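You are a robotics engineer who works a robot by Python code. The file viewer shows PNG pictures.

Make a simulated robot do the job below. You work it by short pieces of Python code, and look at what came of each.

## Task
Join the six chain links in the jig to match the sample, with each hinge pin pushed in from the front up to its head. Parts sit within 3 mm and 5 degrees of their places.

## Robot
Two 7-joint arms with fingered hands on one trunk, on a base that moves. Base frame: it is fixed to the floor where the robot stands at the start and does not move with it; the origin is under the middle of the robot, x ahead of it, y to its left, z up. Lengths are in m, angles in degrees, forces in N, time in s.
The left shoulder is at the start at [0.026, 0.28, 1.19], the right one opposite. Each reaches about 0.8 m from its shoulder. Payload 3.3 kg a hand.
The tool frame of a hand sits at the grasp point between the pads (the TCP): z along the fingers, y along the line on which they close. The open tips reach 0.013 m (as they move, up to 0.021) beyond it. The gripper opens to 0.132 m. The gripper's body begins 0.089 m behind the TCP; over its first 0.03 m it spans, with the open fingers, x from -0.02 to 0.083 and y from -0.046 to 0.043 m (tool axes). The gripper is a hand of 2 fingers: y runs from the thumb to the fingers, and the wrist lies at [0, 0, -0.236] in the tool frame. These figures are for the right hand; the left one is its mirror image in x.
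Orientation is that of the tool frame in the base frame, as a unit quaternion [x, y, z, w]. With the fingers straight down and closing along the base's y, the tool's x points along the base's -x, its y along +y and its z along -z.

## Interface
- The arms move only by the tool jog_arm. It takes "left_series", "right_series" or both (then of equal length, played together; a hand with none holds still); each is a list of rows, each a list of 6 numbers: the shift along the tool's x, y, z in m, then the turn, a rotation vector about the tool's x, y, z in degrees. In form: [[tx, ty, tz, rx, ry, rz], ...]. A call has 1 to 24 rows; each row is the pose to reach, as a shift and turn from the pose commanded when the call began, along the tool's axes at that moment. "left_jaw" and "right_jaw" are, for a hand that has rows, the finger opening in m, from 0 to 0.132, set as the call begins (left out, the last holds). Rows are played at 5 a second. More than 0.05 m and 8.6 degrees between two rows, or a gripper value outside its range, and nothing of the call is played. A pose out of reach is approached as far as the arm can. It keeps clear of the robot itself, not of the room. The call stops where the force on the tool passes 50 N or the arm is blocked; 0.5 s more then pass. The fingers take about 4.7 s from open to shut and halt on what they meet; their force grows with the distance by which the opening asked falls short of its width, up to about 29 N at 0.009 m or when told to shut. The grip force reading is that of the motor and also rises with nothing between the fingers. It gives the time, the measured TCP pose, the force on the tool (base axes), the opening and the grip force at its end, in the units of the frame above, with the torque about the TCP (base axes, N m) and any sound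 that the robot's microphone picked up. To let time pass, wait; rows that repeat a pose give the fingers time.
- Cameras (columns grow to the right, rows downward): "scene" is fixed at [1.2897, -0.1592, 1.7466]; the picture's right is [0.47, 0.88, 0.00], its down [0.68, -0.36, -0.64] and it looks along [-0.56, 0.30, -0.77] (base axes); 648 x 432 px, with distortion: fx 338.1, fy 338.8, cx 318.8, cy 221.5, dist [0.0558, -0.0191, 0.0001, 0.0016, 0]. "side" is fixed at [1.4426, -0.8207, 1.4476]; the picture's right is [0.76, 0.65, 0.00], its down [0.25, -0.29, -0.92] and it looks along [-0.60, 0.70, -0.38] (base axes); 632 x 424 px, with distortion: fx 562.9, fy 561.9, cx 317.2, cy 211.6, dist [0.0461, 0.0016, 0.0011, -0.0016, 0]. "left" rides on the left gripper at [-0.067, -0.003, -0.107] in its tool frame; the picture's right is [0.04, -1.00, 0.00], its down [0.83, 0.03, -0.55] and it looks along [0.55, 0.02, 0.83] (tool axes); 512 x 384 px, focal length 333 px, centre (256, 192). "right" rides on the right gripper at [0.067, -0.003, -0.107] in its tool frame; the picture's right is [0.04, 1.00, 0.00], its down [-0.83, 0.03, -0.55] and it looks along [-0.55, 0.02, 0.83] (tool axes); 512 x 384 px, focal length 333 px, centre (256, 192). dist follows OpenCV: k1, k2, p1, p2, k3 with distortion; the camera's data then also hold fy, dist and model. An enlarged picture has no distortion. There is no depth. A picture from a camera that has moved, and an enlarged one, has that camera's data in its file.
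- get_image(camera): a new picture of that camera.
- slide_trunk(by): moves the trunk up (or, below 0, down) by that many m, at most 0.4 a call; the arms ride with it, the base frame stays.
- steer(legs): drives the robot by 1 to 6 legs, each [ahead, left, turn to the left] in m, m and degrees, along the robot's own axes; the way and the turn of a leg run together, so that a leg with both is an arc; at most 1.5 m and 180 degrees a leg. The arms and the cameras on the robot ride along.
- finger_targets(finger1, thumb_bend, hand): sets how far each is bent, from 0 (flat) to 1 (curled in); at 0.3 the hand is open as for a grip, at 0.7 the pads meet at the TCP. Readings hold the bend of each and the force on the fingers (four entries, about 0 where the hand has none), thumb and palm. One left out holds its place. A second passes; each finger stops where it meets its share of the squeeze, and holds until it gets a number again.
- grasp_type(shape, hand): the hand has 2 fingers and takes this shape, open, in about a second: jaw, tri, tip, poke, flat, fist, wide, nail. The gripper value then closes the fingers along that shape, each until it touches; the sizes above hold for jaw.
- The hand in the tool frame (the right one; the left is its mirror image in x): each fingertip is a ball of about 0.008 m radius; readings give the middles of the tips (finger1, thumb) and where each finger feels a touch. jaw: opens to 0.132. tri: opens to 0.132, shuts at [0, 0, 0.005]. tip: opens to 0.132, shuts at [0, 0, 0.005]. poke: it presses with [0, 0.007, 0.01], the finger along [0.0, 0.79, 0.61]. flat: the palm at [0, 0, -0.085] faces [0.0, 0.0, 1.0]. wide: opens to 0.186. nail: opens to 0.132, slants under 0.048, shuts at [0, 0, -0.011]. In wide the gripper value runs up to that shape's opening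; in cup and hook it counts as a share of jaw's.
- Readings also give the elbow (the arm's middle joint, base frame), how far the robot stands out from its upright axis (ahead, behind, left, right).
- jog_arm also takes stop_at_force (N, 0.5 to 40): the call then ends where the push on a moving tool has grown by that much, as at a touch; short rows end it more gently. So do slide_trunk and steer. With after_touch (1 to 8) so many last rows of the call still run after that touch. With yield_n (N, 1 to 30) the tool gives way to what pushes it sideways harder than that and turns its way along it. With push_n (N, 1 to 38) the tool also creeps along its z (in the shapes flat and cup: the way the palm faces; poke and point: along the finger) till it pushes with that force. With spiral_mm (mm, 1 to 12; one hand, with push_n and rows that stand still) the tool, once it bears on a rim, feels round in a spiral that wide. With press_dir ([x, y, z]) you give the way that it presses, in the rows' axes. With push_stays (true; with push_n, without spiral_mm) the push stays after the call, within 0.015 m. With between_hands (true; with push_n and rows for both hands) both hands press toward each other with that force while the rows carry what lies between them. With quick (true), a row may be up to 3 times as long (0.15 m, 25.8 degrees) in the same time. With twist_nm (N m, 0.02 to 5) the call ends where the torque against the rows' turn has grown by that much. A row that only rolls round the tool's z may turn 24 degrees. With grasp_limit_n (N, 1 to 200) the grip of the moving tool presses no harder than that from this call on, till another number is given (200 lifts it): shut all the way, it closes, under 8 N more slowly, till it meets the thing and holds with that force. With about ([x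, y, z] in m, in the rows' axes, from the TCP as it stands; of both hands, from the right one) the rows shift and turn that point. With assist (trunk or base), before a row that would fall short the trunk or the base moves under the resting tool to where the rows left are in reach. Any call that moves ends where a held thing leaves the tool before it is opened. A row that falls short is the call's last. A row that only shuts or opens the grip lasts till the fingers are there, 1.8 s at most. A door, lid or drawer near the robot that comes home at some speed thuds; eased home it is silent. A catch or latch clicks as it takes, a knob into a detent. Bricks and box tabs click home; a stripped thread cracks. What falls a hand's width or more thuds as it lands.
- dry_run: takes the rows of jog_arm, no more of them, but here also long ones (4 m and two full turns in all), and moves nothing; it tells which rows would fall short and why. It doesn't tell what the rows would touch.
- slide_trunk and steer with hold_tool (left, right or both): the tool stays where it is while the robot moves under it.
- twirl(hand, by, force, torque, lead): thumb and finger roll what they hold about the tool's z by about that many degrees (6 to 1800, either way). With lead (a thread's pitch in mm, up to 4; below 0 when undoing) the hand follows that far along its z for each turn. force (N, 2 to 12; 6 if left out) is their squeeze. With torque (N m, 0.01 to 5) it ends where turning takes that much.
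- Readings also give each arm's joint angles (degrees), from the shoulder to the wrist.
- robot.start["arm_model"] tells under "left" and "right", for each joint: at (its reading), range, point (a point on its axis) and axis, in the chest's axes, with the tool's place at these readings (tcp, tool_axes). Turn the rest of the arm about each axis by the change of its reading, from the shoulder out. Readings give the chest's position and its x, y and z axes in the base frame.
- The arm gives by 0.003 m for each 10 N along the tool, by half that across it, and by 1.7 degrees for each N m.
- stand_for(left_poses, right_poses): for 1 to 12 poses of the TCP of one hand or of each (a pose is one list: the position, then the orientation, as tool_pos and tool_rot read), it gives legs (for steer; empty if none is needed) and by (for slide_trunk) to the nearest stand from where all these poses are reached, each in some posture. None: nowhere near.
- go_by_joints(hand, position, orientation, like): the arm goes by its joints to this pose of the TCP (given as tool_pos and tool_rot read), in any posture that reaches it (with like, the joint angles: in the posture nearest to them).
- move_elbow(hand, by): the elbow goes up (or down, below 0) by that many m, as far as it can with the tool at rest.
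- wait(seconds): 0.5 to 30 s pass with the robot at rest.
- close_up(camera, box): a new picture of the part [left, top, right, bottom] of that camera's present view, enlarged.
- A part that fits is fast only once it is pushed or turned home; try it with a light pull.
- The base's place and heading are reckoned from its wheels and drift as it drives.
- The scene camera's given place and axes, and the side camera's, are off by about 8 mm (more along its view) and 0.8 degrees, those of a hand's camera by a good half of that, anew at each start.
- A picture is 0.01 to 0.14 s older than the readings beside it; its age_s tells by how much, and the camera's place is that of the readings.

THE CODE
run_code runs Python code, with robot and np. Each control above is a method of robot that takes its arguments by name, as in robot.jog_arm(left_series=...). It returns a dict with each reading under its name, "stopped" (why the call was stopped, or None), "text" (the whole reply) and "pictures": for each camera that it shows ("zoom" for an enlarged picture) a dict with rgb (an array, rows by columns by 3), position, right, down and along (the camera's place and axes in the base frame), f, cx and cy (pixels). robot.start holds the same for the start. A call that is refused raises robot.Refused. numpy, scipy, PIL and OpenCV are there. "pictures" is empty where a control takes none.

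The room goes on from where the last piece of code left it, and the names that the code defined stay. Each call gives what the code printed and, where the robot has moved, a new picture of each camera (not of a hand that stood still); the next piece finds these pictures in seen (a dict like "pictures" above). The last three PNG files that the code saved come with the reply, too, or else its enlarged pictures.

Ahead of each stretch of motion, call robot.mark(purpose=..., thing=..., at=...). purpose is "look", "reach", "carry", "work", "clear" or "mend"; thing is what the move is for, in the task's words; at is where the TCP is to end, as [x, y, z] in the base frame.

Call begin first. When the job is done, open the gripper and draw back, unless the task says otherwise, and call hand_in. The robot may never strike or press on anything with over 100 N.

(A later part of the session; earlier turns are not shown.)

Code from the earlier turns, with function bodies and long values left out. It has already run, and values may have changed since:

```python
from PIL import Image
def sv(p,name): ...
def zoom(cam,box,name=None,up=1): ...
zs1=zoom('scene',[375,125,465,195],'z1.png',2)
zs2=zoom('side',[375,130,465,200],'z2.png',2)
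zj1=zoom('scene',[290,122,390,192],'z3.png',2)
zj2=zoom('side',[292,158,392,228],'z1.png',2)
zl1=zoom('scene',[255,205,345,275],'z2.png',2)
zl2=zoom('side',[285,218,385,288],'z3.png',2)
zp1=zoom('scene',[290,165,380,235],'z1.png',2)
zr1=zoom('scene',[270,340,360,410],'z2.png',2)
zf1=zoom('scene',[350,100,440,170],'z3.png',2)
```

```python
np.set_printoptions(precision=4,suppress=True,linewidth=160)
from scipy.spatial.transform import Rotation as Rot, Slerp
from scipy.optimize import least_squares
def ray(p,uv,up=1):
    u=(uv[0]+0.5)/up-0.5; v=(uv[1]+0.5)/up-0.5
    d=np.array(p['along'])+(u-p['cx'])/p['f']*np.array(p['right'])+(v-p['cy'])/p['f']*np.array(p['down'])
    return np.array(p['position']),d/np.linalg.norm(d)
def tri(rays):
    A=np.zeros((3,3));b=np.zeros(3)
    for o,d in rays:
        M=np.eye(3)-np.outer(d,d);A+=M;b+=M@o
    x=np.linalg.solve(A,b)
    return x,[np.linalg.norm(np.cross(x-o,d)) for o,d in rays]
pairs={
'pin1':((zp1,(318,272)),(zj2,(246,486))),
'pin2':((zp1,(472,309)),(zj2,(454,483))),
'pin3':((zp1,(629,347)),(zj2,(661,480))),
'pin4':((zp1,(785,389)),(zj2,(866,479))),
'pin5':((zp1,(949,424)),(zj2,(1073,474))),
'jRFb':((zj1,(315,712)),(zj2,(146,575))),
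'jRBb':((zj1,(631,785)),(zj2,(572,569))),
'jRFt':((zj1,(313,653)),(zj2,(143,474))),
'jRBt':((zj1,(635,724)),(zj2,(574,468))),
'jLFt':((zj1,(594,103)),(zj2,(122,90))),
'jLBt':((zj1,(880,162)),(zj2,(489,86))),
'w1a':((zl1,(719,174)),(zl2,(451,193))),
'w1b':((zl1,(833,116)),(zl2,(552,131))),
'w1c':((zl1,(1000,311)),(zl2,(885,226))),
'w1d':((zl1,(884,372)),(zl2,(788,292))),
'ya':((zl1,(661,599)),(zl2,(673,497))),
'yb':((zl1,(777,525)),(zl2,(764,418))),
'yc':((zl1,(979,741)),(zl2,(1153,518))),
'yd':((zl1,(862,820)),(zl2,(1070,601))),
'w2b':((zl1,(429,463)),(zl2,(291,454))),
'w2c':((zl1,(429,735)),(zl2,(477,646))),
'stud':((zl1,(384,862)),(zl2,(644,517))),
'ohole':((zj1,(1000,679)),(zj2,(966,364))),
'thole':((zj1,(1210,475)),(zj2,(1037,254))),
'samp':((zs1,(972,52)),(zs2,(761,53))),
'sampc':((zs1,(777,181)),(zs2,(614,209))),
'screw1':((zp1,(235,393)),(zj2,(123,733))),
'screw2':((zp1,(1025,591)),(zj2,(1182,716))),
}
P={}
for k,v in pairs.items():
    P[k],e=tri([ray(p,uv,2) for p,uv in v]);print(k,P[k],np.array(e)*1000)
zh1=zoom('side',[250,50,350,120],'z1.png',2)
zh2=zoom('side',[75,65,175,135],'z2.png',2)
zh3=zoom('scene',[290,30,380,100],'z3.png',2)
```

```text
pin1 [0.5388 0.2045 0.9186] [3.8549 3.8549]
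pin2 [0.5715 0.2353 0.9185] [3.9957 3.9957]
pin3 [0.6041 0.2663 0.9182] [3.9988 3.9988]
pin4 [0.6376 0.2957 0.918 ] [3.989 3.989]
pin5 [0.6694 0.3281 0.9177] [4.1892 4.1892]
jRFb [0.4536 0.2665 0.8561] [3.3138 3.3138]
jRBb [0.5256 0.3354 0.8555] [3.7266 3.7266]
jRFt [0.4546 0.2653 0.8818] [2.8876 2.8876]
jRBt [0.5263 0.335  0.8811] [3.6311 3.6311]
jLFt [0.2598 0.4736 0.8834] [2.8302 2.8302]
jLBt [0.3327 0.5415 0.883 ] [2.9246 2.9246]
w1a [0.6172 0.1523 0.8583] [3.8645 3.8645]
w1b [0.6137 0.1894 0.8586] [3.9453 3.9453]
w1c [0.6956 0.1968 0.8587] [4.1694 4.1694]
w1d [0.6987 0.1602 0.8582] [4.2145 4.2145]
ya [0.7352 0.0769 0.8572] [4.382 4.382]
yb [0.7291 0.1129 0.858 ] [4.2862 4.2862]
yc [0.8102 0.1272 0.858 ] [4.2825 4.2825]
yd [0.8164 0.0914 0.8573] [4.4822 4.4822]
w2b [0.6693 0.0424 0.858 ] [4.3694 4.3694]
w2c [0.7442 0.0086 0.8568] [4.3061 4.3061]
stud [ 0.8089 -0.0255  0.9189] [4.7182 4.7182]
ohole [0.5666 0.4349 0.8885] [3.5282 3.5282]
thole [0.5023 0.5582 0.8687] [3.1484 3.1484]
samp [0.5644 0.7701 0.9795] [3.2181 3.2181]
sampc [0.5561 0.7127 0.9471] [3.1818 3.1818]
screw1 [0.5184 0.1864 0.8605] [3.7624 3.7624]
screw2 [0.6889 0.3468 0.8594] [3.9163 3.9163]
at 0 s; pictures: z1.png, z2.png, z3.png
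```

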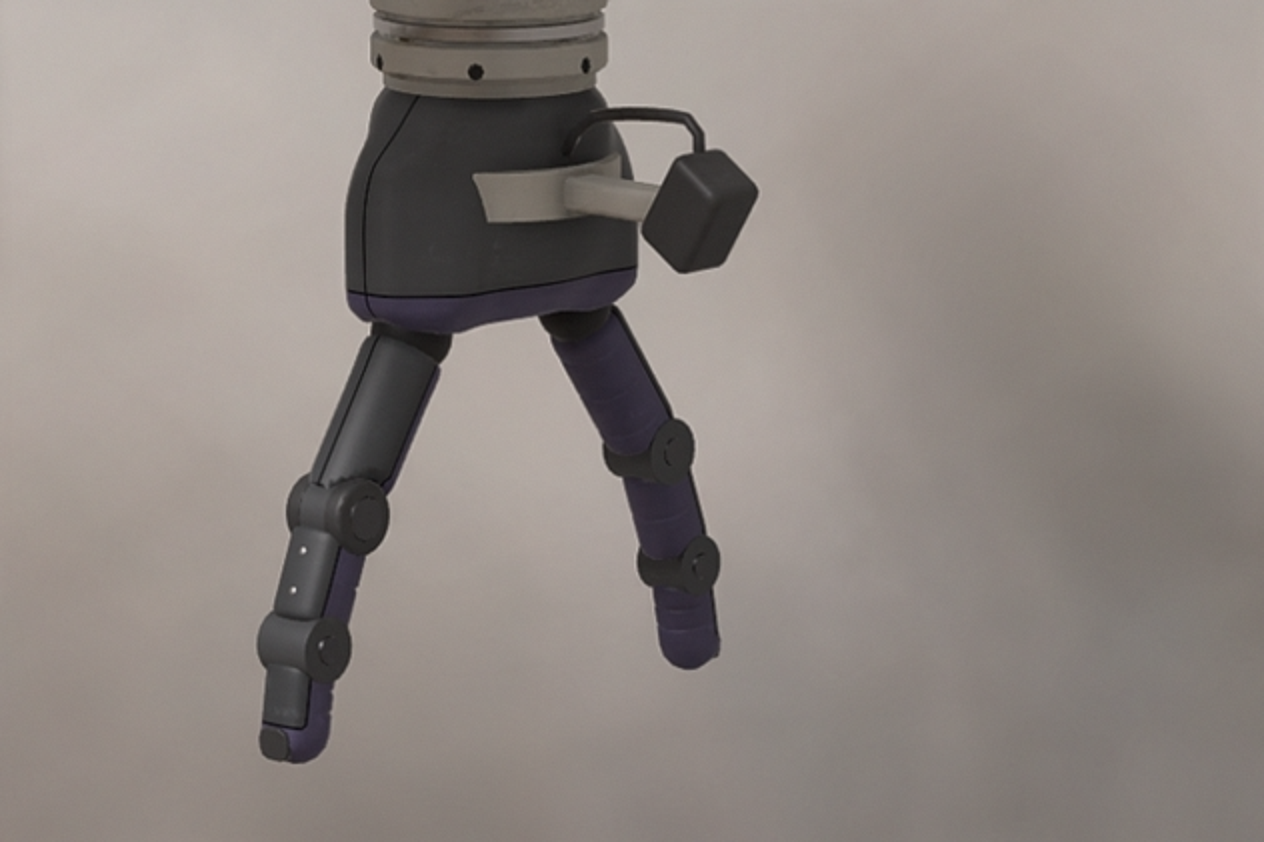

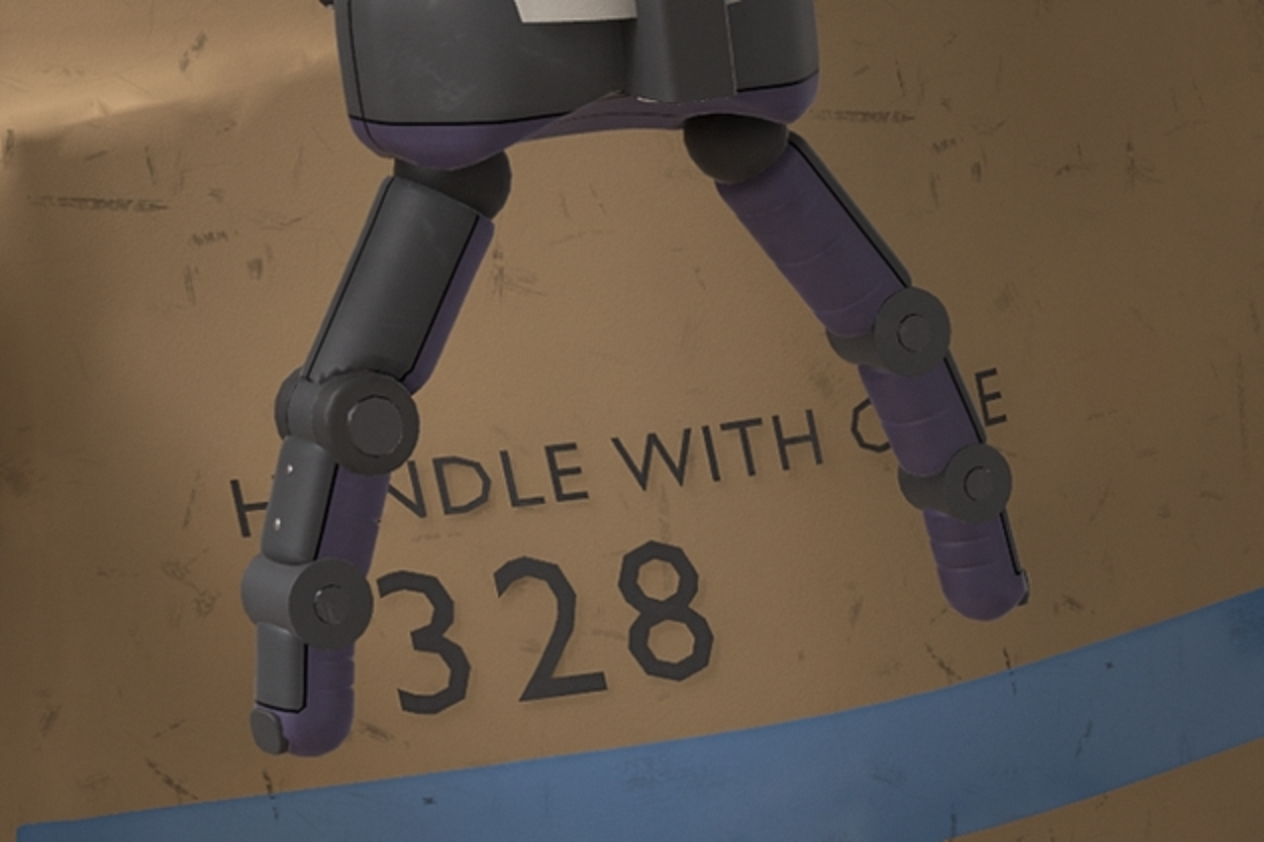

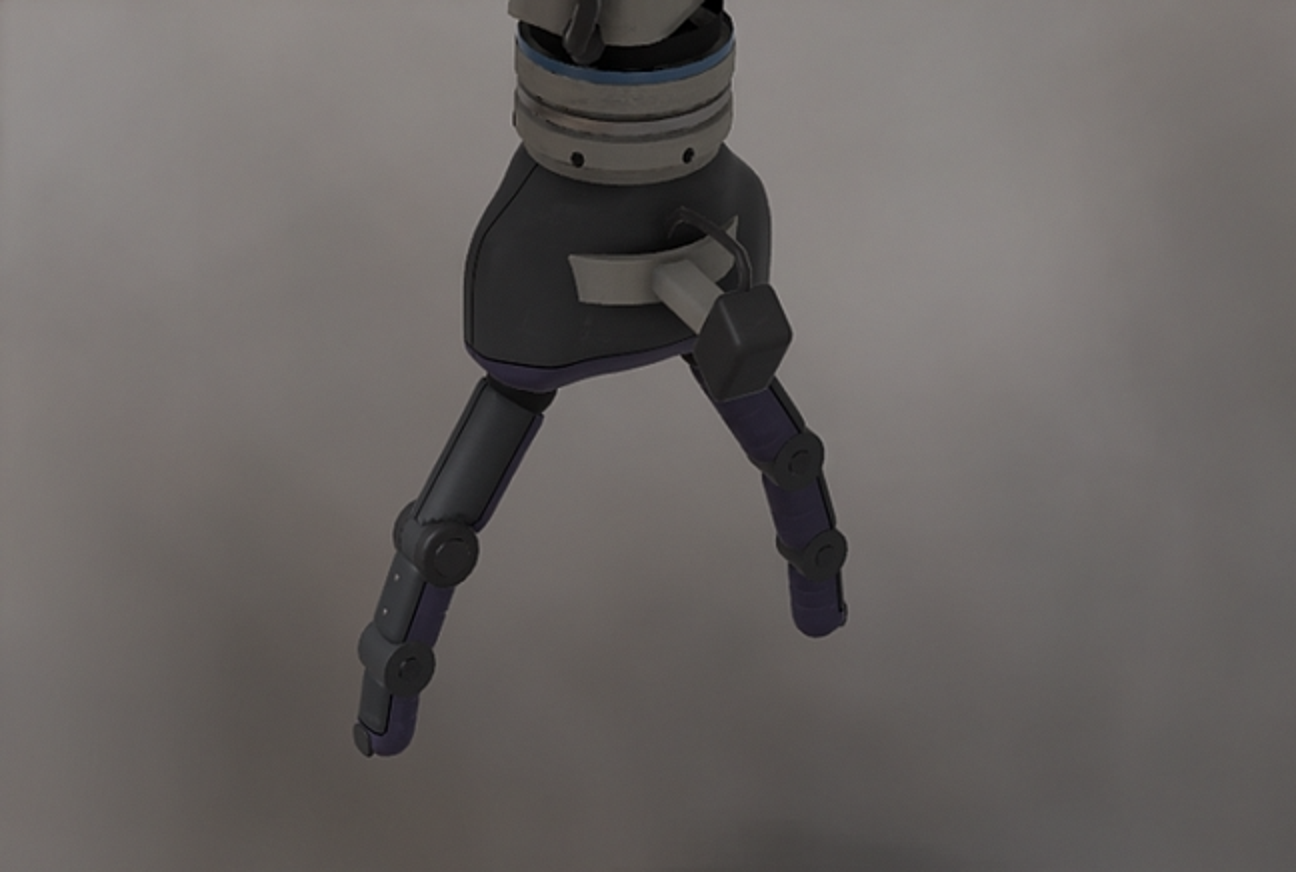

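```python
S0=robot.start['pictures']
for c in S0: print(c,{k:(v if k!='rgb' else v.shape) for k,v in S0[c].items()})
Image.fromarray(S0['right']['rgb']).resize((1280,960),Image.BICUBIC).save('z1.png')
Image.fromarray(S0['left']['rgb']).resize((1280,960),Image.BICUBIC).save('z2.png')
zb=zoom('side',[0,0,420,424],'z3.png',2)
print({k:(v if k!='rgb' else v.shape) for k,v in zb.items()})
```

```text
scene {'position': array([ 1.2897, -0.1592,  1.7466]), 'right': array([0.471 , 0.8821, 0.    ]), 'down': array([ 0.6807, -0.3635, -0.636 ]), 'along': array([-0.561 ,  0.2996, -0.7717]), 'f': 338.1, 'cx': 318.8, 'cy': 221.5, 'fy': 338.8, 'dist': array([ 0.0558, -0.0191,  0.0001,  0.0016,  0.    ]), 'model': 'radial', 'age_s': 0.064, 'rgb': (432, 648, 3)}
right {'position': array([ 0.1872, -0.1295,  1.2465]), 'right': array([-0.0413,  0.9992, -0.0016]), 'down': array([0.8339, 0.0353, 0.5508]), 'along': array([ 0.5503,  0.0214, -0.8347]), 'f': 333.1, 'cx': 256.0, 'cy': 192.0, 'age_s': 0.067, 'rgb': (384, 512, 3)}
left {'position': array([0.283 , 0.4542, 1.1749]), 'right': array([-0.0418, -0.9992, -0.0005]), 'down': array([-0.8324,  0.0345,  0.5531]), 'along': array([-0.5526,  0.0235, -0.8331]), 'f': 333.1, 'cx': 256.0, 'cy': 192.0, 'age_s': 0.086, 'rgb': (384, 512, 3)}
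side {'position': array([ 1.4426, -0.8207,  1.4476]), 'right': array([0.7608, 0.649 , 0.    ]), 'down': array([ 0.2493, -0.2923, -0.9233]), 'along': array([-0.5992,  0.7024, -0.3842]), 'f': 562.9, 'cx': 317.2, 'cy': 211.6, 'fy': 561.9, 'dist': array([ 0.0461,  0.0016,  0.0011, -0.0016,  0.    ]), 'model': 'radial', 'age_s': 0.079, 'rgb': (424, 632, 3)}
{'position': array([ 1.4426, -0.8207,  1.4476]), 'right': array([0.7608, 0.649 , 0.    ]), 'down': array([ 0.2493, -0.2923, -0.9233]), 'along': array([-0.5992,  0.7024, -0.3842]), 'f': 562.6, 'cx': 319.3, 'cy': 210.4, 'age_s': 0.079, 'rgb': (421, 632, 3)}
at 0 s; pictures: z1.png, z2.png, z3.png
```

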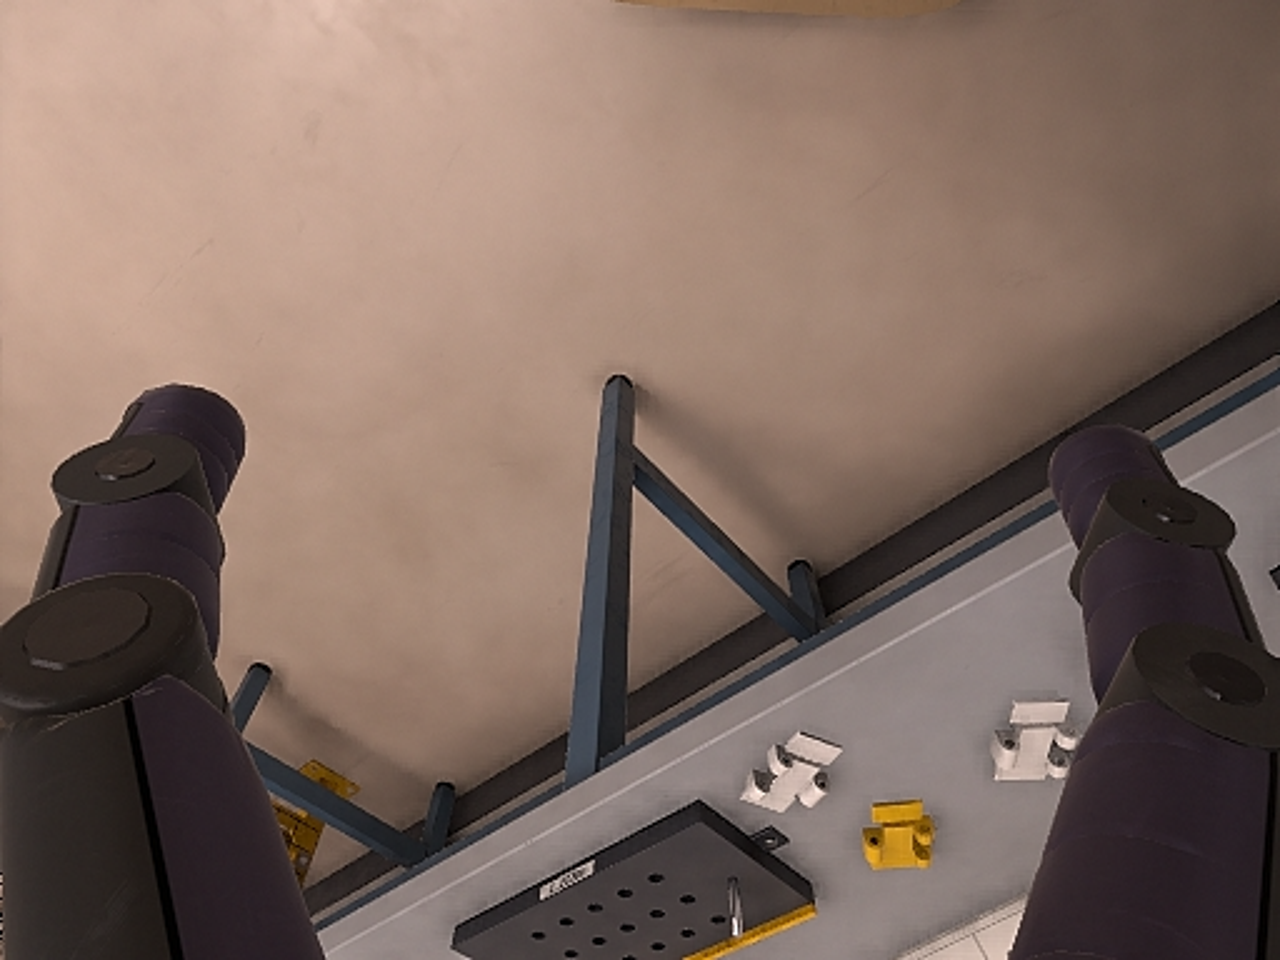

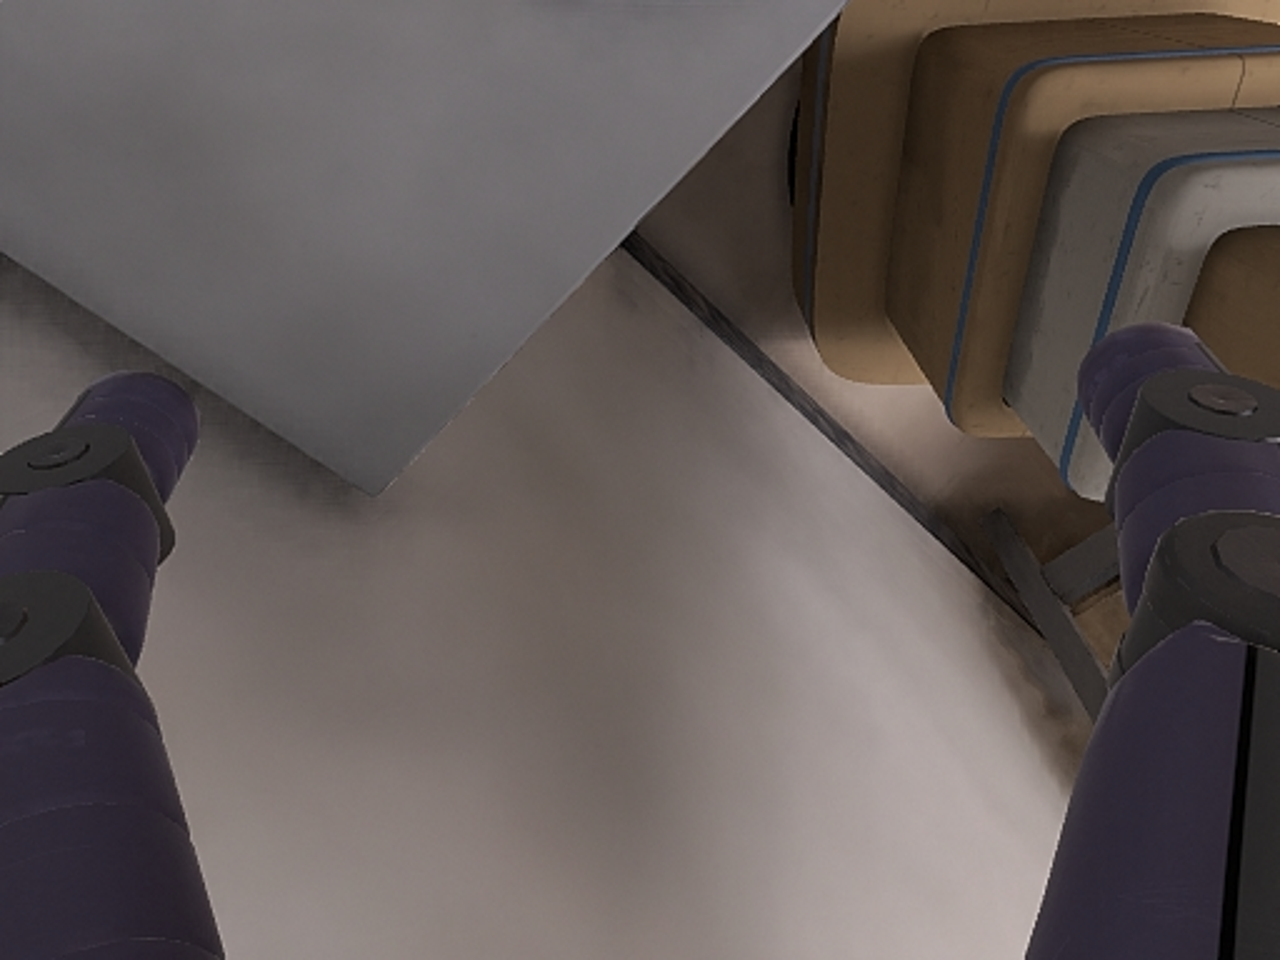

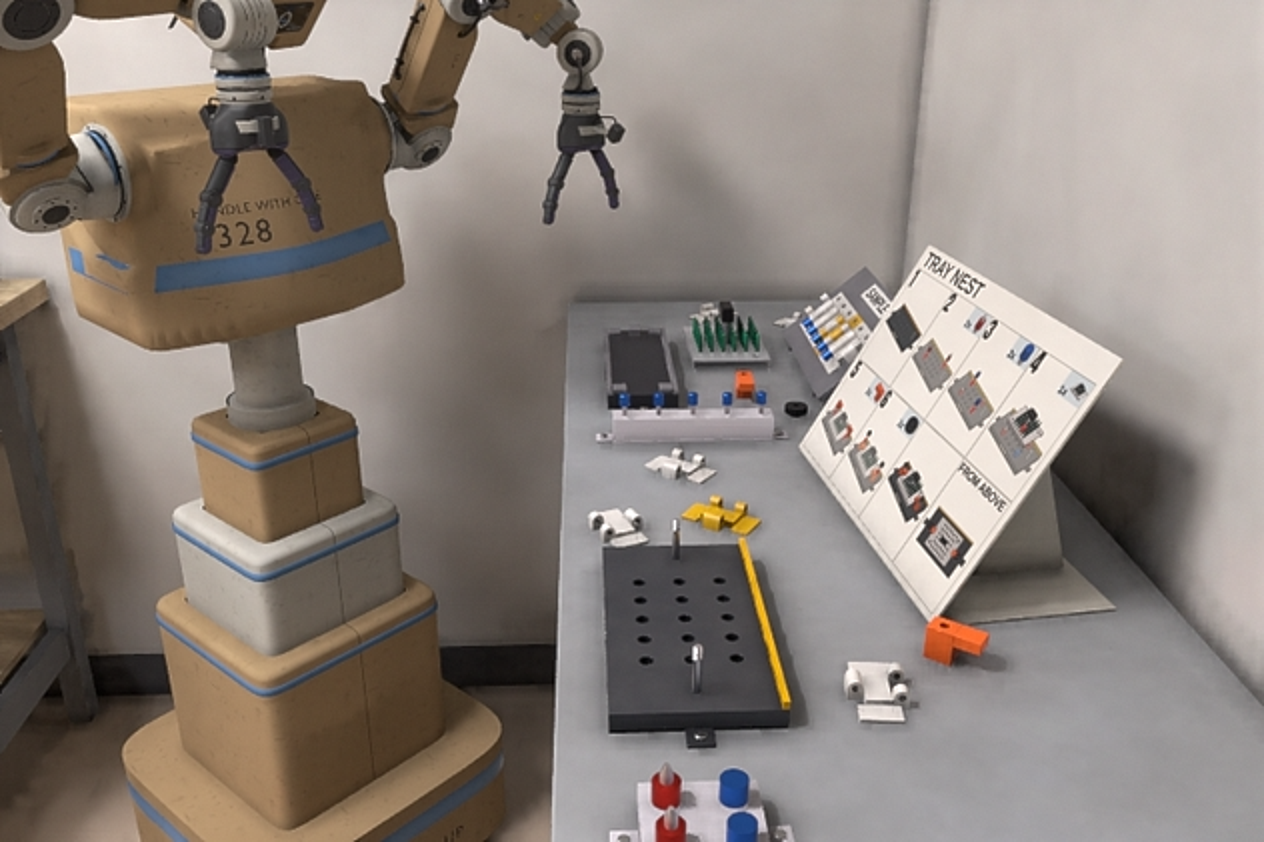

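```python
def onz(p,uv,z,up=1):
    o,d=ray(p,uv,up);return o+d*(z-o[2])/d[2]
dv=(P['jLFt']-P['jRFt'])+(P['jLBt']-P['jRBt']);print(np.degrees(np.arctan2(-dv[0],dv[1])))
du=P['screw2']-P['screw1'];print(np.degrees(np.arctan2(du[1],du[0])))
TH=np.radians(43.2)
RB=Rot.from_rotvec([0,0,TH]).as_matrix()
def B(x): return RB.T@np.array(x)
def W(x): return RB@np.array(x)
for k in P: print(k,B(P[k]))
ZT=0.855
print('leg foot',B(onz(S0['right'],(619,380),0,2.5)),B(onz(S0['right'],(800,565),0,2.5)),B(onz(S0['right'],(260,667),0,2.5)))
print('base front',onz(S0['right'],(620,2),0.1,2.5),onz(S0['right'],(900,15),0.1,2.5))
print('table corner',B(onz(S0['left'],(375,495),ZT,2.5)),B(onz(S0['left'],(840,5),ZT,2.5)),B(onz(S0['left'],(0,253),ZT,2.5)))
print('wall',B(onz(S0['left'],(637,232),0,2.5)),B(onz(S0['left'],(930,510),0,2.5)), B(onz(zb,(520,686),0,2)),B(onz(zb,(120,696),0,2)))
print('table corner side',B(onz(zb,(568,304),ZT,2)),B(onz(zb,(552,840),ZT,2)))
print('other table leg',B(onz(zb,(85,720),0,2)))
print('w3',[B(onz(zr1,u,0.858,2)) for u in [(552,208),(721,287),(541,702),(364,613)]])
print('w4',[B(onz(zf1,u,0.860,2)) for u in [(427,298),(461,362),(685,327),(648,267)]])
print('w5',[B(onz(zf1,u,0.860,2)) for u in [(807,451),(897,419),(840,479)]])
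print('tray',[B(onz(zf1,u,0.869,2)) for u in [(328,407),(677,475),(580,798),(203,718)]])
print('sample low',[B(onz(zs1,u,0.862,2)) for u in [(468,255)]], B(tri([ray(zs1,(468,255),2),ray(zs2,(263,443),2)])[0]))
print('tray handle',B(tri([ray(zj1,(1113,195),2),ray(zs2,(0,0),2)])[0]))
zw=zoom('scene',[0,0,648,432],'z1.png',2)
zf2=zoom('side',[330,135,430,205],'z2.png',2)
zr2=zoom('side',[400,300,500,370],'z3.png',2)
```

```text
43.113002455682846
43.25531022828661
pin1 [ 0.5327 -0.2198  0.9186]
pin2 [ 0.5777 -0.2197  0.9185]
pin3 [ 0.6227 -0.2194  0.9182]
pin4 [ 0.6672 -0.2209  0.918 ]
pin5 [ 0.7126 -0.219   0.9177]
jRFb [ 0.5131 -0.1163  0.8561]
jRBb [ 0.6128 -0.1153  0.8555]
jRFt [ 0.513  -0.1178  0.8818]
jRBt [ 0.6129 -0.1161  0.8811]
jLFt [0.5136 0.1674 0.8834]
jLBt [0.6132 0.167  0.883 ]
w1a [ 0.5541 -0.3115  0.8583]
w1b [ 0.577  -0.282   0.8586]
w1c [ 0.6418 -0.3327  0.8587]
w1d [ 0.619  -0.3615  0.8582]
ya [ 0.5886 -0.4472  0.8572]
yb [ 0.6088 -0.4168  0.858 ]
yc [ 0.6777 -0.462   0.858 ]
yd [ 0.6577 -0.4922  0.8573]
w2b [ 0.517  -0.4273  0.858 ]
w2c [ 0.5484 -0.5031  0.8568]
stud [ 0.5722 -0.5723  0.9189]
ohole [ 0.7107 -0.0708  0.8885]
thole [0.7483 0.0631 0.8687]
samp [0.9386 0.175  0.9795]
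sampc [0.8932 0.1389 0.9471]
screw1 [ 0.5054 -0.219   0.8605]
screw2 [ 0.7395 -0.2188  0.8594]
leg foot [ 0.4935 -0.6581  0.    ] [ 1.0152 -0.6569  0.    ] [ 0.5006 -1.6763  0.    ]
base front [ 0.2588 -0.1532  0.1   ] [0.2585 0.1841 0.1   ]
table corner [0.4517 0.3817 0.855 ] [0.4547 0.1062 0.855 ] [0.6221 0.3881 0.855 ]
wall [0.2709 0.3973 0.    ] [-0.4289  0.3875  0.    ] [0.3309 0.4289 0.    ] [-0.5106  0.4339  0.    ]
table corner side [0.4545 0.4007 0.855 ] [ 0.4571 -0.9481  0.855 ]
other table leg [-0.5516  0.3553  0.    ]
w3 [array([ 0.7113, -0.7357,  0.858 ]), array([ 0.7482, -0.7394,  0.858 ]), array([ 0.7401, -0.8212,  0.858 ]), array([ 0.7031, -0.8175,  0.858 ])]
w4 [array([0.6621, 0.303 , 0.86  ]), array([0.6815, 0.2697, 0.86  ]), array([0.7516, 0.315 , 0.86  ]), array([0.7326, 0.3466, 0.86  ])]
w5 [array([0.8038, 0.2577, 0.86  ]), array([0.8301, 0.2855, 0.86  ]), array([0.8169, 0.2459, 0.86  ])]
tray [array([0.6456, 0.2171, 0.869 ]), array([0.765 , 0.2179, 0.869 ]), array([0.7661, 0.0465, 0.869 ]), array([0.6457, 0.0459, 0.869 ])]
sample low [array([0.805 , 0.1902, 0.862 ])] [0.8084 0.1733 0.8723]
tray handle [ 0.7099 -0.0425  1.048 ]
at 0 s; pictures: z1.png, z2.png, z3.png
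```

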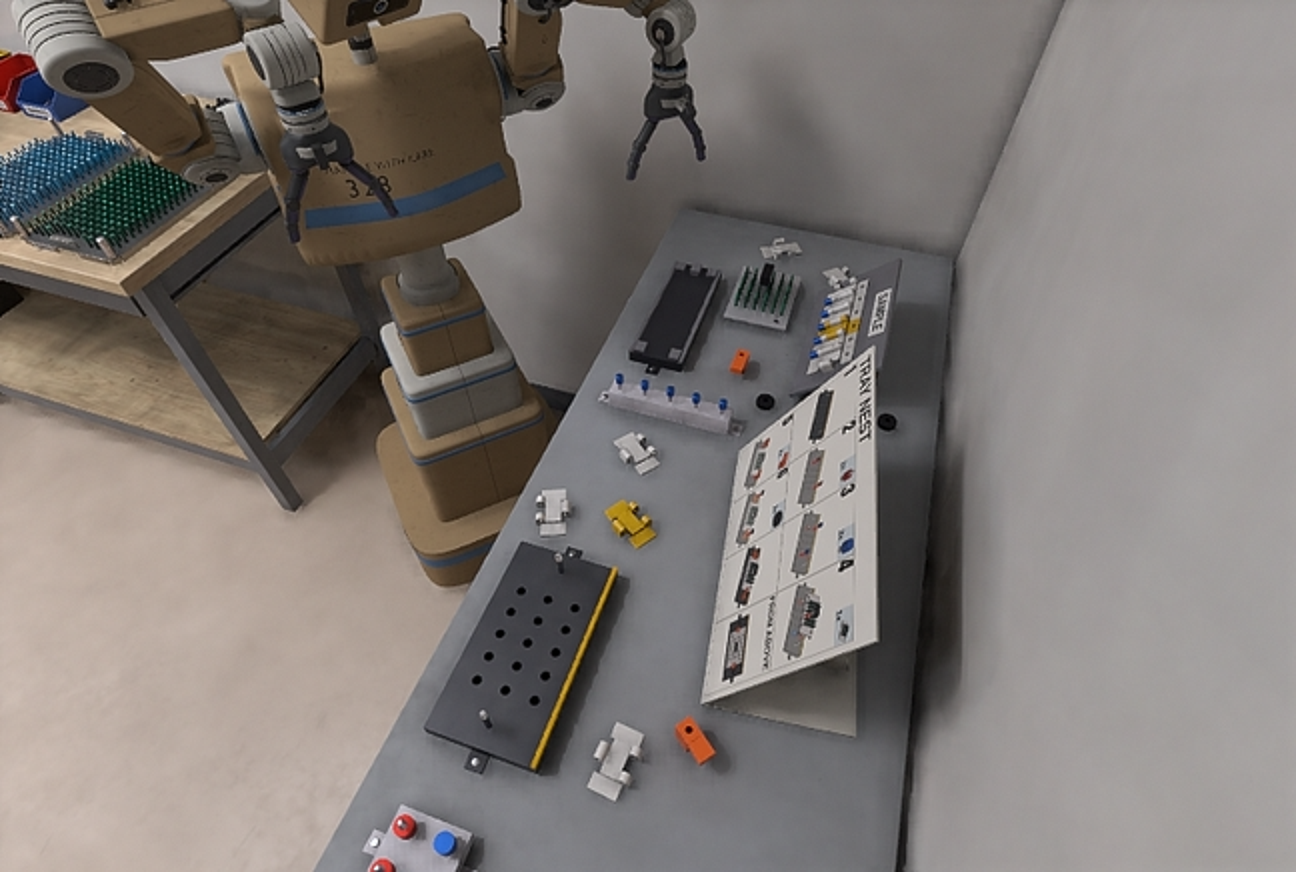

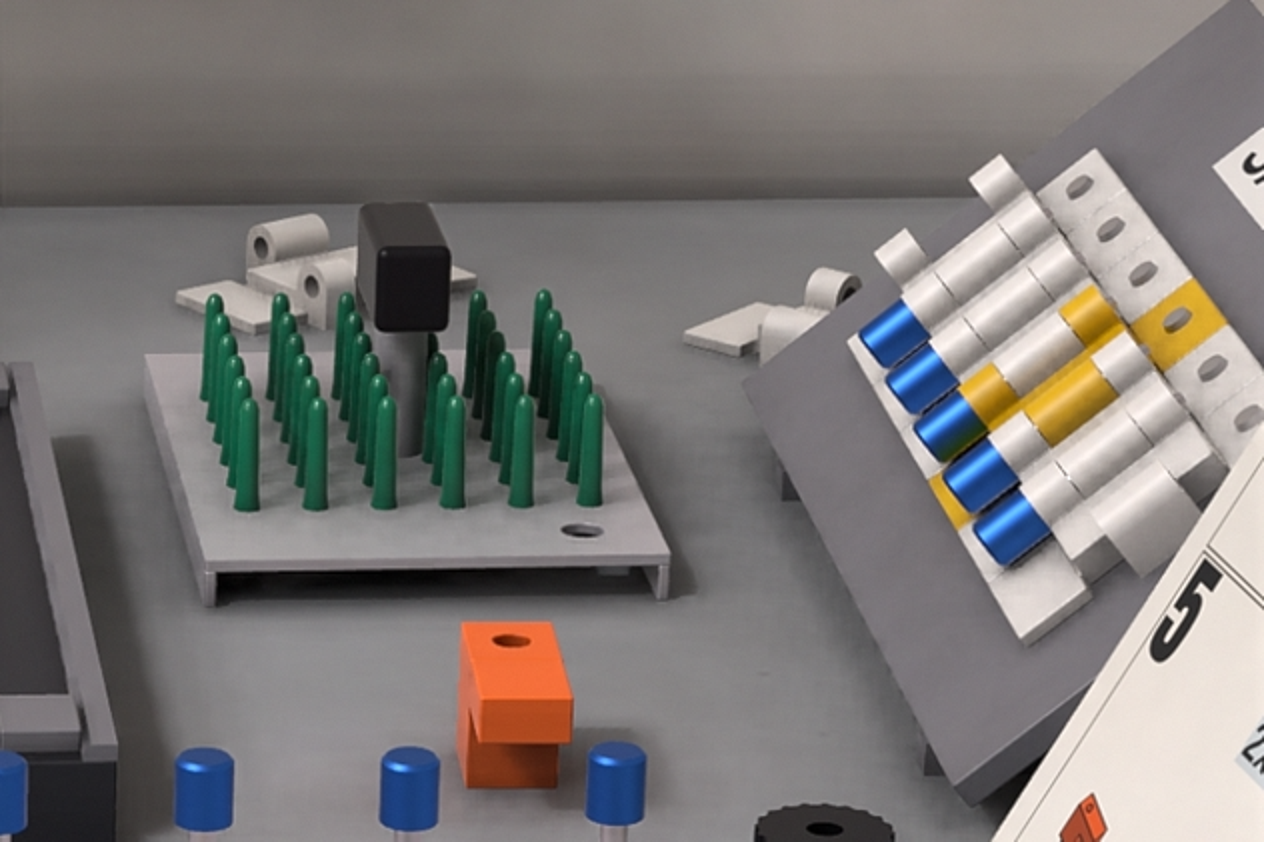

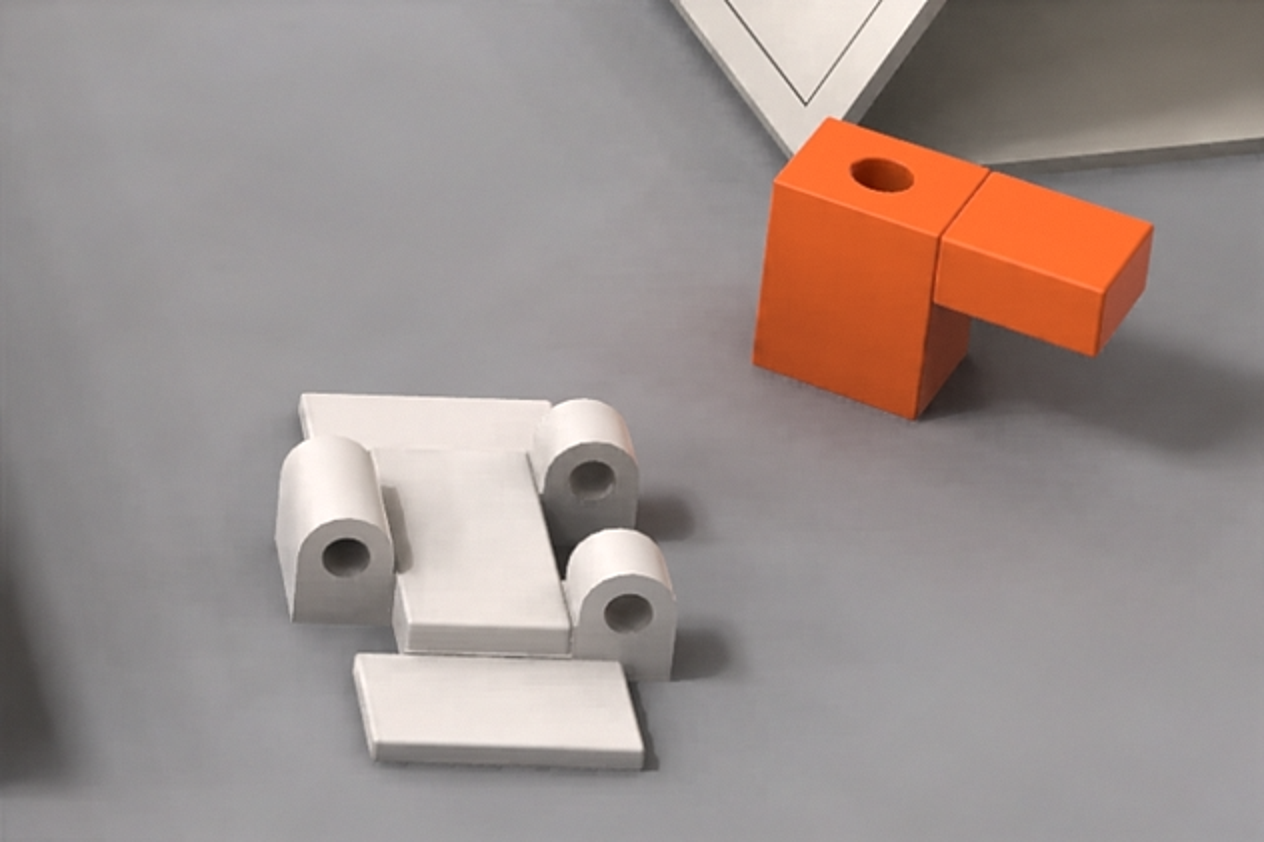

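```python
lib=r'''
import numpy as np, cv2
from PIL import Image
from scipy.spatial.transform import Rotation as Rot, Slerp
from scipy.optimize import least_squares
from scipy.ndimage import map_coordinates, gaussian_filter
def rv(v): return Rot.from_rotvec(v).as_matrix()
def Rz(d): return rv([0,0,np.radians(d)])
def Ry(d): return rv([0,np.radians(d),0])
def Rx(d): return rv([np.radians(d),0,0])
def TT(R=np.eye(3),p=(0,0,0)):
    T=np.eye(4);T[:3,:3]=R;T[:3,3]=p;return T
def inv(T): return TT(T[:3,:3].T,-T[:3,:3].T@T[:3,3])
def ap(T,X): return np.asarray(X)@T[:3,:3].T+T[:3,3]
def T6(x): return TT(rv(x[3:6]),x[:3])
def ortho(M):
    u,s,vt=np.linalg.svd(M);return u@vt
def camT(p): return TT(ortho(np.stack([p['right'],p['down'],p['along']],1)),p['position'])
def proj(Tc,p,X):
    Y=ap(inv(Tc),X);return np.stack([p['cx']+p['f']*Y[...,0]/Y[...,2],p['cy']+p['f']*Y[...,1]/Y[...,2]],-1)
def rayT(Tc,p,uv,up=1):
    u=(uv[0]+0.5)/up-0.5; v=(uv[1]+0.5)/up-0.5
    d=Tc[:3,:3]@np.array([(u-p['cx'])/p['f'],(v-p['cy'])/p['f'],1]);return Tc[:3,3],d/np.linalg.norm(d)
'''
exec(lib)
TBW=TT(RB.T)
C0={'scene':TBW@camT(zj1),'side':TBW@camT(zj2)}
pairs.update({
'w3a':((zr1,(552,208)),(zr2,(301,393))),
'w3b':((zr1,(721,287)),(zr2,(552,402))),
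'w3c':((zr1,(541,700)),(zr2,(644,750))),
'w3d':((zr1,(364,611)),(zr2,(370,742))),
'o2hole':((zr1,(998,256)),(zr2,(882,175))),
'o2a':((zr1,(1005,170)),(zr2,(829,118))),
'o2b':((zr1,(914,231)),(zr2,(774,181))),
'o2c':((zr1,(1162,397)),(zr2,(1153,223))),
'w4a':((zf1,(427,298)),(zf2,(176,294))),
'w5a':((zf1,(807,451)),(zf2,(684,334))),
'cardT1':((zw,(872,345)),(zb,(930,245))),
'cardT2':((zw,(878,640)),(zb,(1122,358))),
})
for k in ('pin1','pin2','pin3','pin4','pin5','jRFt','stud'): pass
def toolT(r,h): return TBW@TT(Rot.from_quat(r[h+'_tool_rot']).as_matrix(),r[h+'_tool_pos'])
r0=robot.start
tipsL=ap(toolT(r0,'left'),r0['left_fingertips']);tipsR=ap(toolT(r0,'right'),r0['right_fingertips'])
zh4=zoom('scene',[125,60,215,130],'z1.png',2)
for nm,p,t,c in (('h1',zh1,tipsL,'side'),('h2',zh2,tipsR,'side'),('h3',zh3,tipsL,'scene'),('h4',zh4,tipsR,'scene')):
    print(nm,(proj(C0[c],p,t)+.5)*2-.5)
zrr=zoom('right',[280,260,440,380],'z2.png',2)
print({k:(v if k!='rgb' else v.shape) for k,v in zrr.items()})
```

```text
h1 [[633.5243 665.1626]
 [239.841  757.2351]]
h2 [[924.0952 613.6156]
 [243.4663 751.2183]]
h3 [[779.5525 638.6473]
 [349.5858 757.4773]]
h4 [[954.4205 611.3394]
 [350.5982 773.0951]]
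{'position': array([ 0.1872, -0.1295,  1.2465]), 'right': array([-0.0413,  0.9992, -0.0016]), 'down': array([0.8339, 0.0353, 0.5508]), 'along': array([ 0.5503,  0.0214, -0.8347]), 'f': 1065.9, 'cx': -76.8, 'cy': -217.6, 'age_s': 0.067, 'rgb': (384, 512, 3)}
at 0 s; pictures: z1.png, z2.png
```

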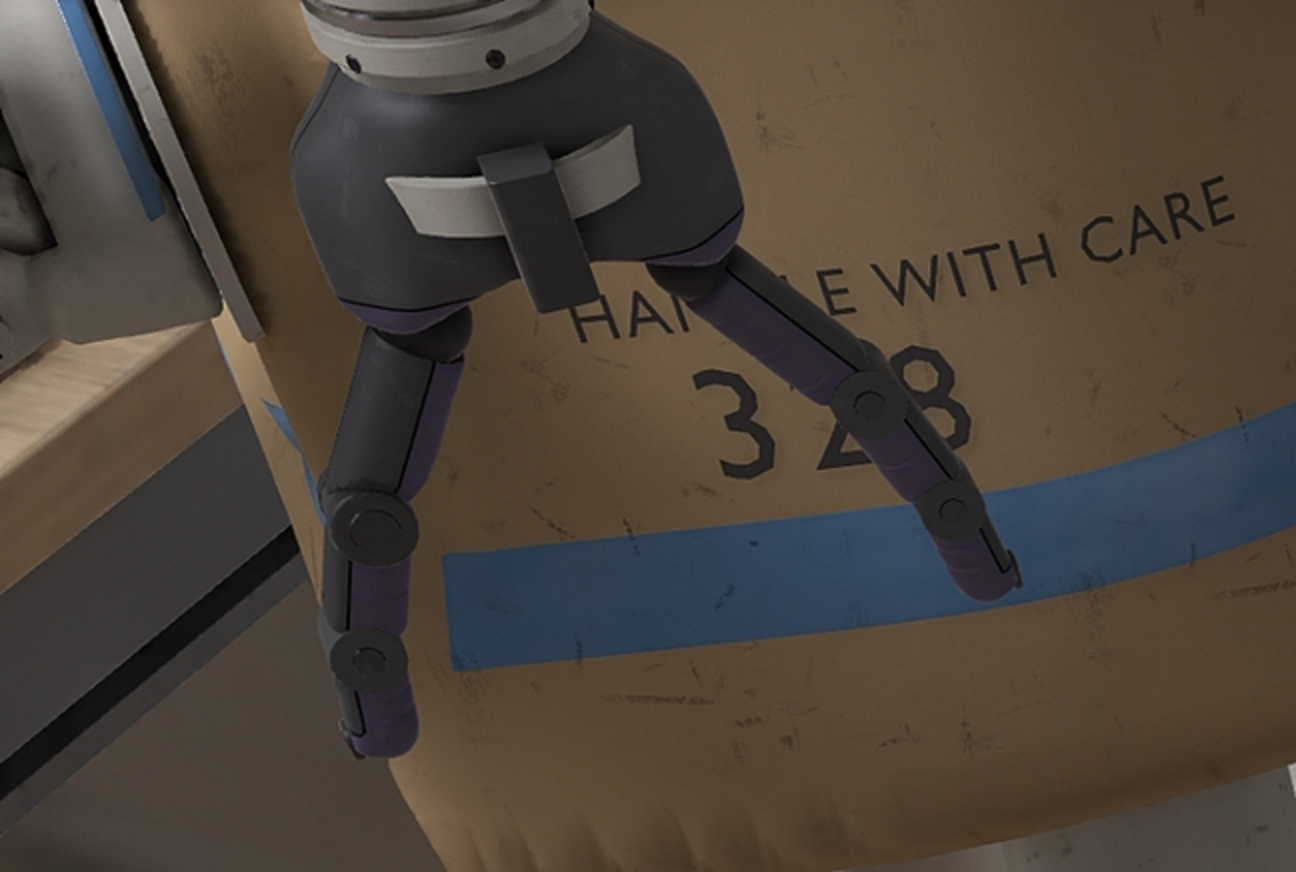

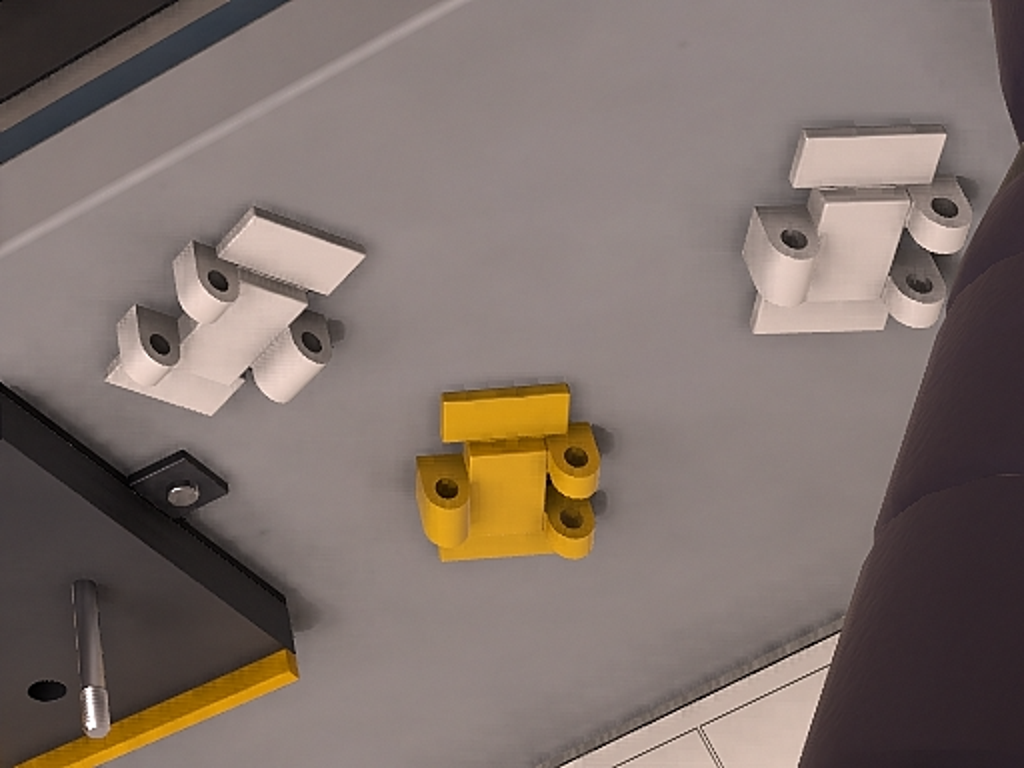

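```python
known=[('side',zh1,tipsL[0],(688,639)),('side',zh1,tipsL[1],(298,732)),('side',zh2,tipsR[0],(982,577)),('side',zh2,tipsR[1],(306,709)),
('scene',zh3,tipsL[0],(817,612)),('scene',zh3,tipsL[1],(388,729)),('scene',zh4,tipsR[0],(984,569)),('scene',zh4,tipsR[1],(385,726))]
def dn(uv,up=2): return (np.array(uv)+.5)/up-.5
names=list(pairs)
flat=['w1a','w1b','w1c','w1d','ya','yb','yc','yd','w2b','w2c','w3a','w3b','w3c','w3d','w4a','w5a']
def cams(x): return {'scene':C0['scene']@T6(x[:6]),'side':C0['side']@T6(x[6:12])}
def res(x,ret=False):
    C=cams(x);r=[];Q={}
    for k in names:
        (p1,u1),(p2,u2)=pairs[k]
        X,_=tri([rayT(C['scene'],p1,u1,2),rayT(C['side'],p2,u2,2)]);Q[k]=X
        r+=list((proj(C['scene'],p1,X)-dn(u1))/0.7)+list((proj(C['side'],p2,X)-dn(u2))/0.7)
    for c,p,X,u in known: r+=list((proj(C[c],p,X)-dn(u))/1.2)
    zs=np.array([Q[k][2] for k in flat]);r+=list((zs-zs.mean())/0.0005)
    for o in (0,6): r+=list(x[o:o+3]/0.008)+list(x[o+3:o+6]/0.014)
    return (Q,np.array(r)) if ret else np.array(r)
s=least_squares(res,np.zeros(12),loss='soft_l1',x_scale=0.01)
Q,r=res(s.x,True);print(s.x,np.sqrt(np.mean(r**2)))
print(r[4*len(names):4*len(names)+16])
for i,k in enumerate(names): print(k,Q[k],r[4*i:4*i+4].round(1))
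CAM=cams(s.x)
```

```text
[ 0.0035  0.0053  0.0014 -0.0019 -0.0072 -0.0096 -0.0015 -0.0001 -0.0001 -0.0036 -0.0062 -0.0069] 0.4198937265750922
[ 0.8923  0.1686 -0.749  -1.1079  0.8757  0.3313 -0.0668  0.9725  0.1495  0.1569 -1.2981 -0.4248  0.7893 -0.1123 -1.0313 -0.414 ]
pin1 [ 0.5248 -0.2239  0.9125] [ 0.2  0.2 -0.4 -0.2]
pin2 [ 0.5699 -0.2233  0.9125] [ 0.4  0.4 -0.6 -0.4]
pin3 [ 0.6149 -0.2226  0.9124] [ 0.3  0.3 -0.4 -0.2]
pin4 [ 0.6595 -0.2237  0.9125] [ 0.1  0.1 -0.2 -0.1]
pin5 [ 0.7049 -0.2215  0.9123] [ 0.4  0.4 -0.6 -0.4]
jRFb [ 0.5044 -0.1208  0.8498] [-0.2 -0.2  0.2  0.2]
jRBb [ 0.6041 -0.1188  0.8494] [ 0.3  0.3 -0.4 -0.3]
jRFt [ 0.5042 -0.1221  0.8754] [-0.9 -0.9  1.4  0.9]
jRBt [ 0.6042 -0.1193  0.875 ] [ 0.1  0.1 -0.1 -0.1]
jLFt [0.5018 0.1641 0.8757] [ 0.1  0.1 -0.2 -0.1]
jLBt [0.6016 0.1648 0.8757] [ 0.   0.  -0.1 -0. ]
w1a [ 0.5475 -0.3161  0.8529] [-0.2 -0.2  0.2  0.2]
w1b [ 0.57   -0.2863  0.8532] [ 0.1  0.1 -0.1 -0.1]
w1c [ 0.6354 -0.3364  0.8538] [ 0.1  0.1 -0.2 -0.1]
w1d [ 0.6129 -0.3655  0.8533] [ 0.1  0.1 -0.2 -0.1]
ya [ 0.5834 -0.4517  0.8526] [ 0.1  0.1 -0.2 -0.1]
yb [ 0.6033 -0.421   0.8533] [ 0.   0.  -0.1 -0. ]
yc [ 0.6727 -0.4655  0.8538] [-0.3 -0.3  0.5  0.3]
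yd [ 0.653  -0.496   0.8531] [ 0.  0. -0. -0.]
w2b [ 0.5115 -0.4325  0.8531] [ 0.4  0.4 -0.6 -0.4]
w2c [ 0.5438 -0.5081  0.8524] [-0.2 -0.2  0.3  0.2]
stud [ 0.5681 -0.5768  0.9146] [ 0.2  0.2 -0.2 -0.1]
ohole [ 0.7016 -0.0731  0.8825] [-0.1 -0.1  0.2  0.1]
thole [0.7379 0.0614 0.8625] [-0.2 -0.2  0.4  0.2]
samp [0.927  0.1758 0.9735] [-0.2 -0.2  0.2  0.1]
sampc [0.882  0.139  0.9411] [-0.3 -0.2  0.4  0.2]
screw1 [ 0.4978 -0.2239  0.8546] [ 0.2  0.2 -0.3 -0.2]
screw2 [ 0.732  -0.2214  0.8544] [-0. -0.  0.  0.]
w3a [ 0.7134 -0.7405  0.8534] [-0.3 -0.3  0.5  0.2]
w3b [ 0.7505 -0.7437  0.8532] [ 0.1  0.2 -0.3 -0.1]
w3c [ 0.7432 -0.8253  0.8529] [ 0.2  0.2 -0.4 -0.1]
w3d [ 0.7059 -0.8218  0.8524] [-0.4 -0.4  0.7  0.3]
o2hole [ 0.8015 -0.729   0.8824] [ 0.  0. -0. -0.]
o2a [ 0.7981 -0.713   0.8822] [ 0.  0. -0. -0.]
o2b [ 0.7849 -0.7299  0.8823] [ 0.1  0.1 -0.1 -0. ]
o2c [ 0.8381 -0.7435  0.8827] [-0.2 -0.3  0.4  0.1]
w4a [0.6518 0.2984 0.8527] [ 0.   0.  -0.1 -0. ]
w5a [0.794  0.2544 0.8533] [-0.1 -0.1  0.2  0.1]
cardT1 [ 0.8963 -0.2499  1.1157] [ 0.7  0.6 -0.9 -0.4]
cardT2 [ 0.9548 -0.6626  1.1147] [-0.4 -0.4  0.6  0.1]
at 0 s; pictures: none, as the robot has not moved
```

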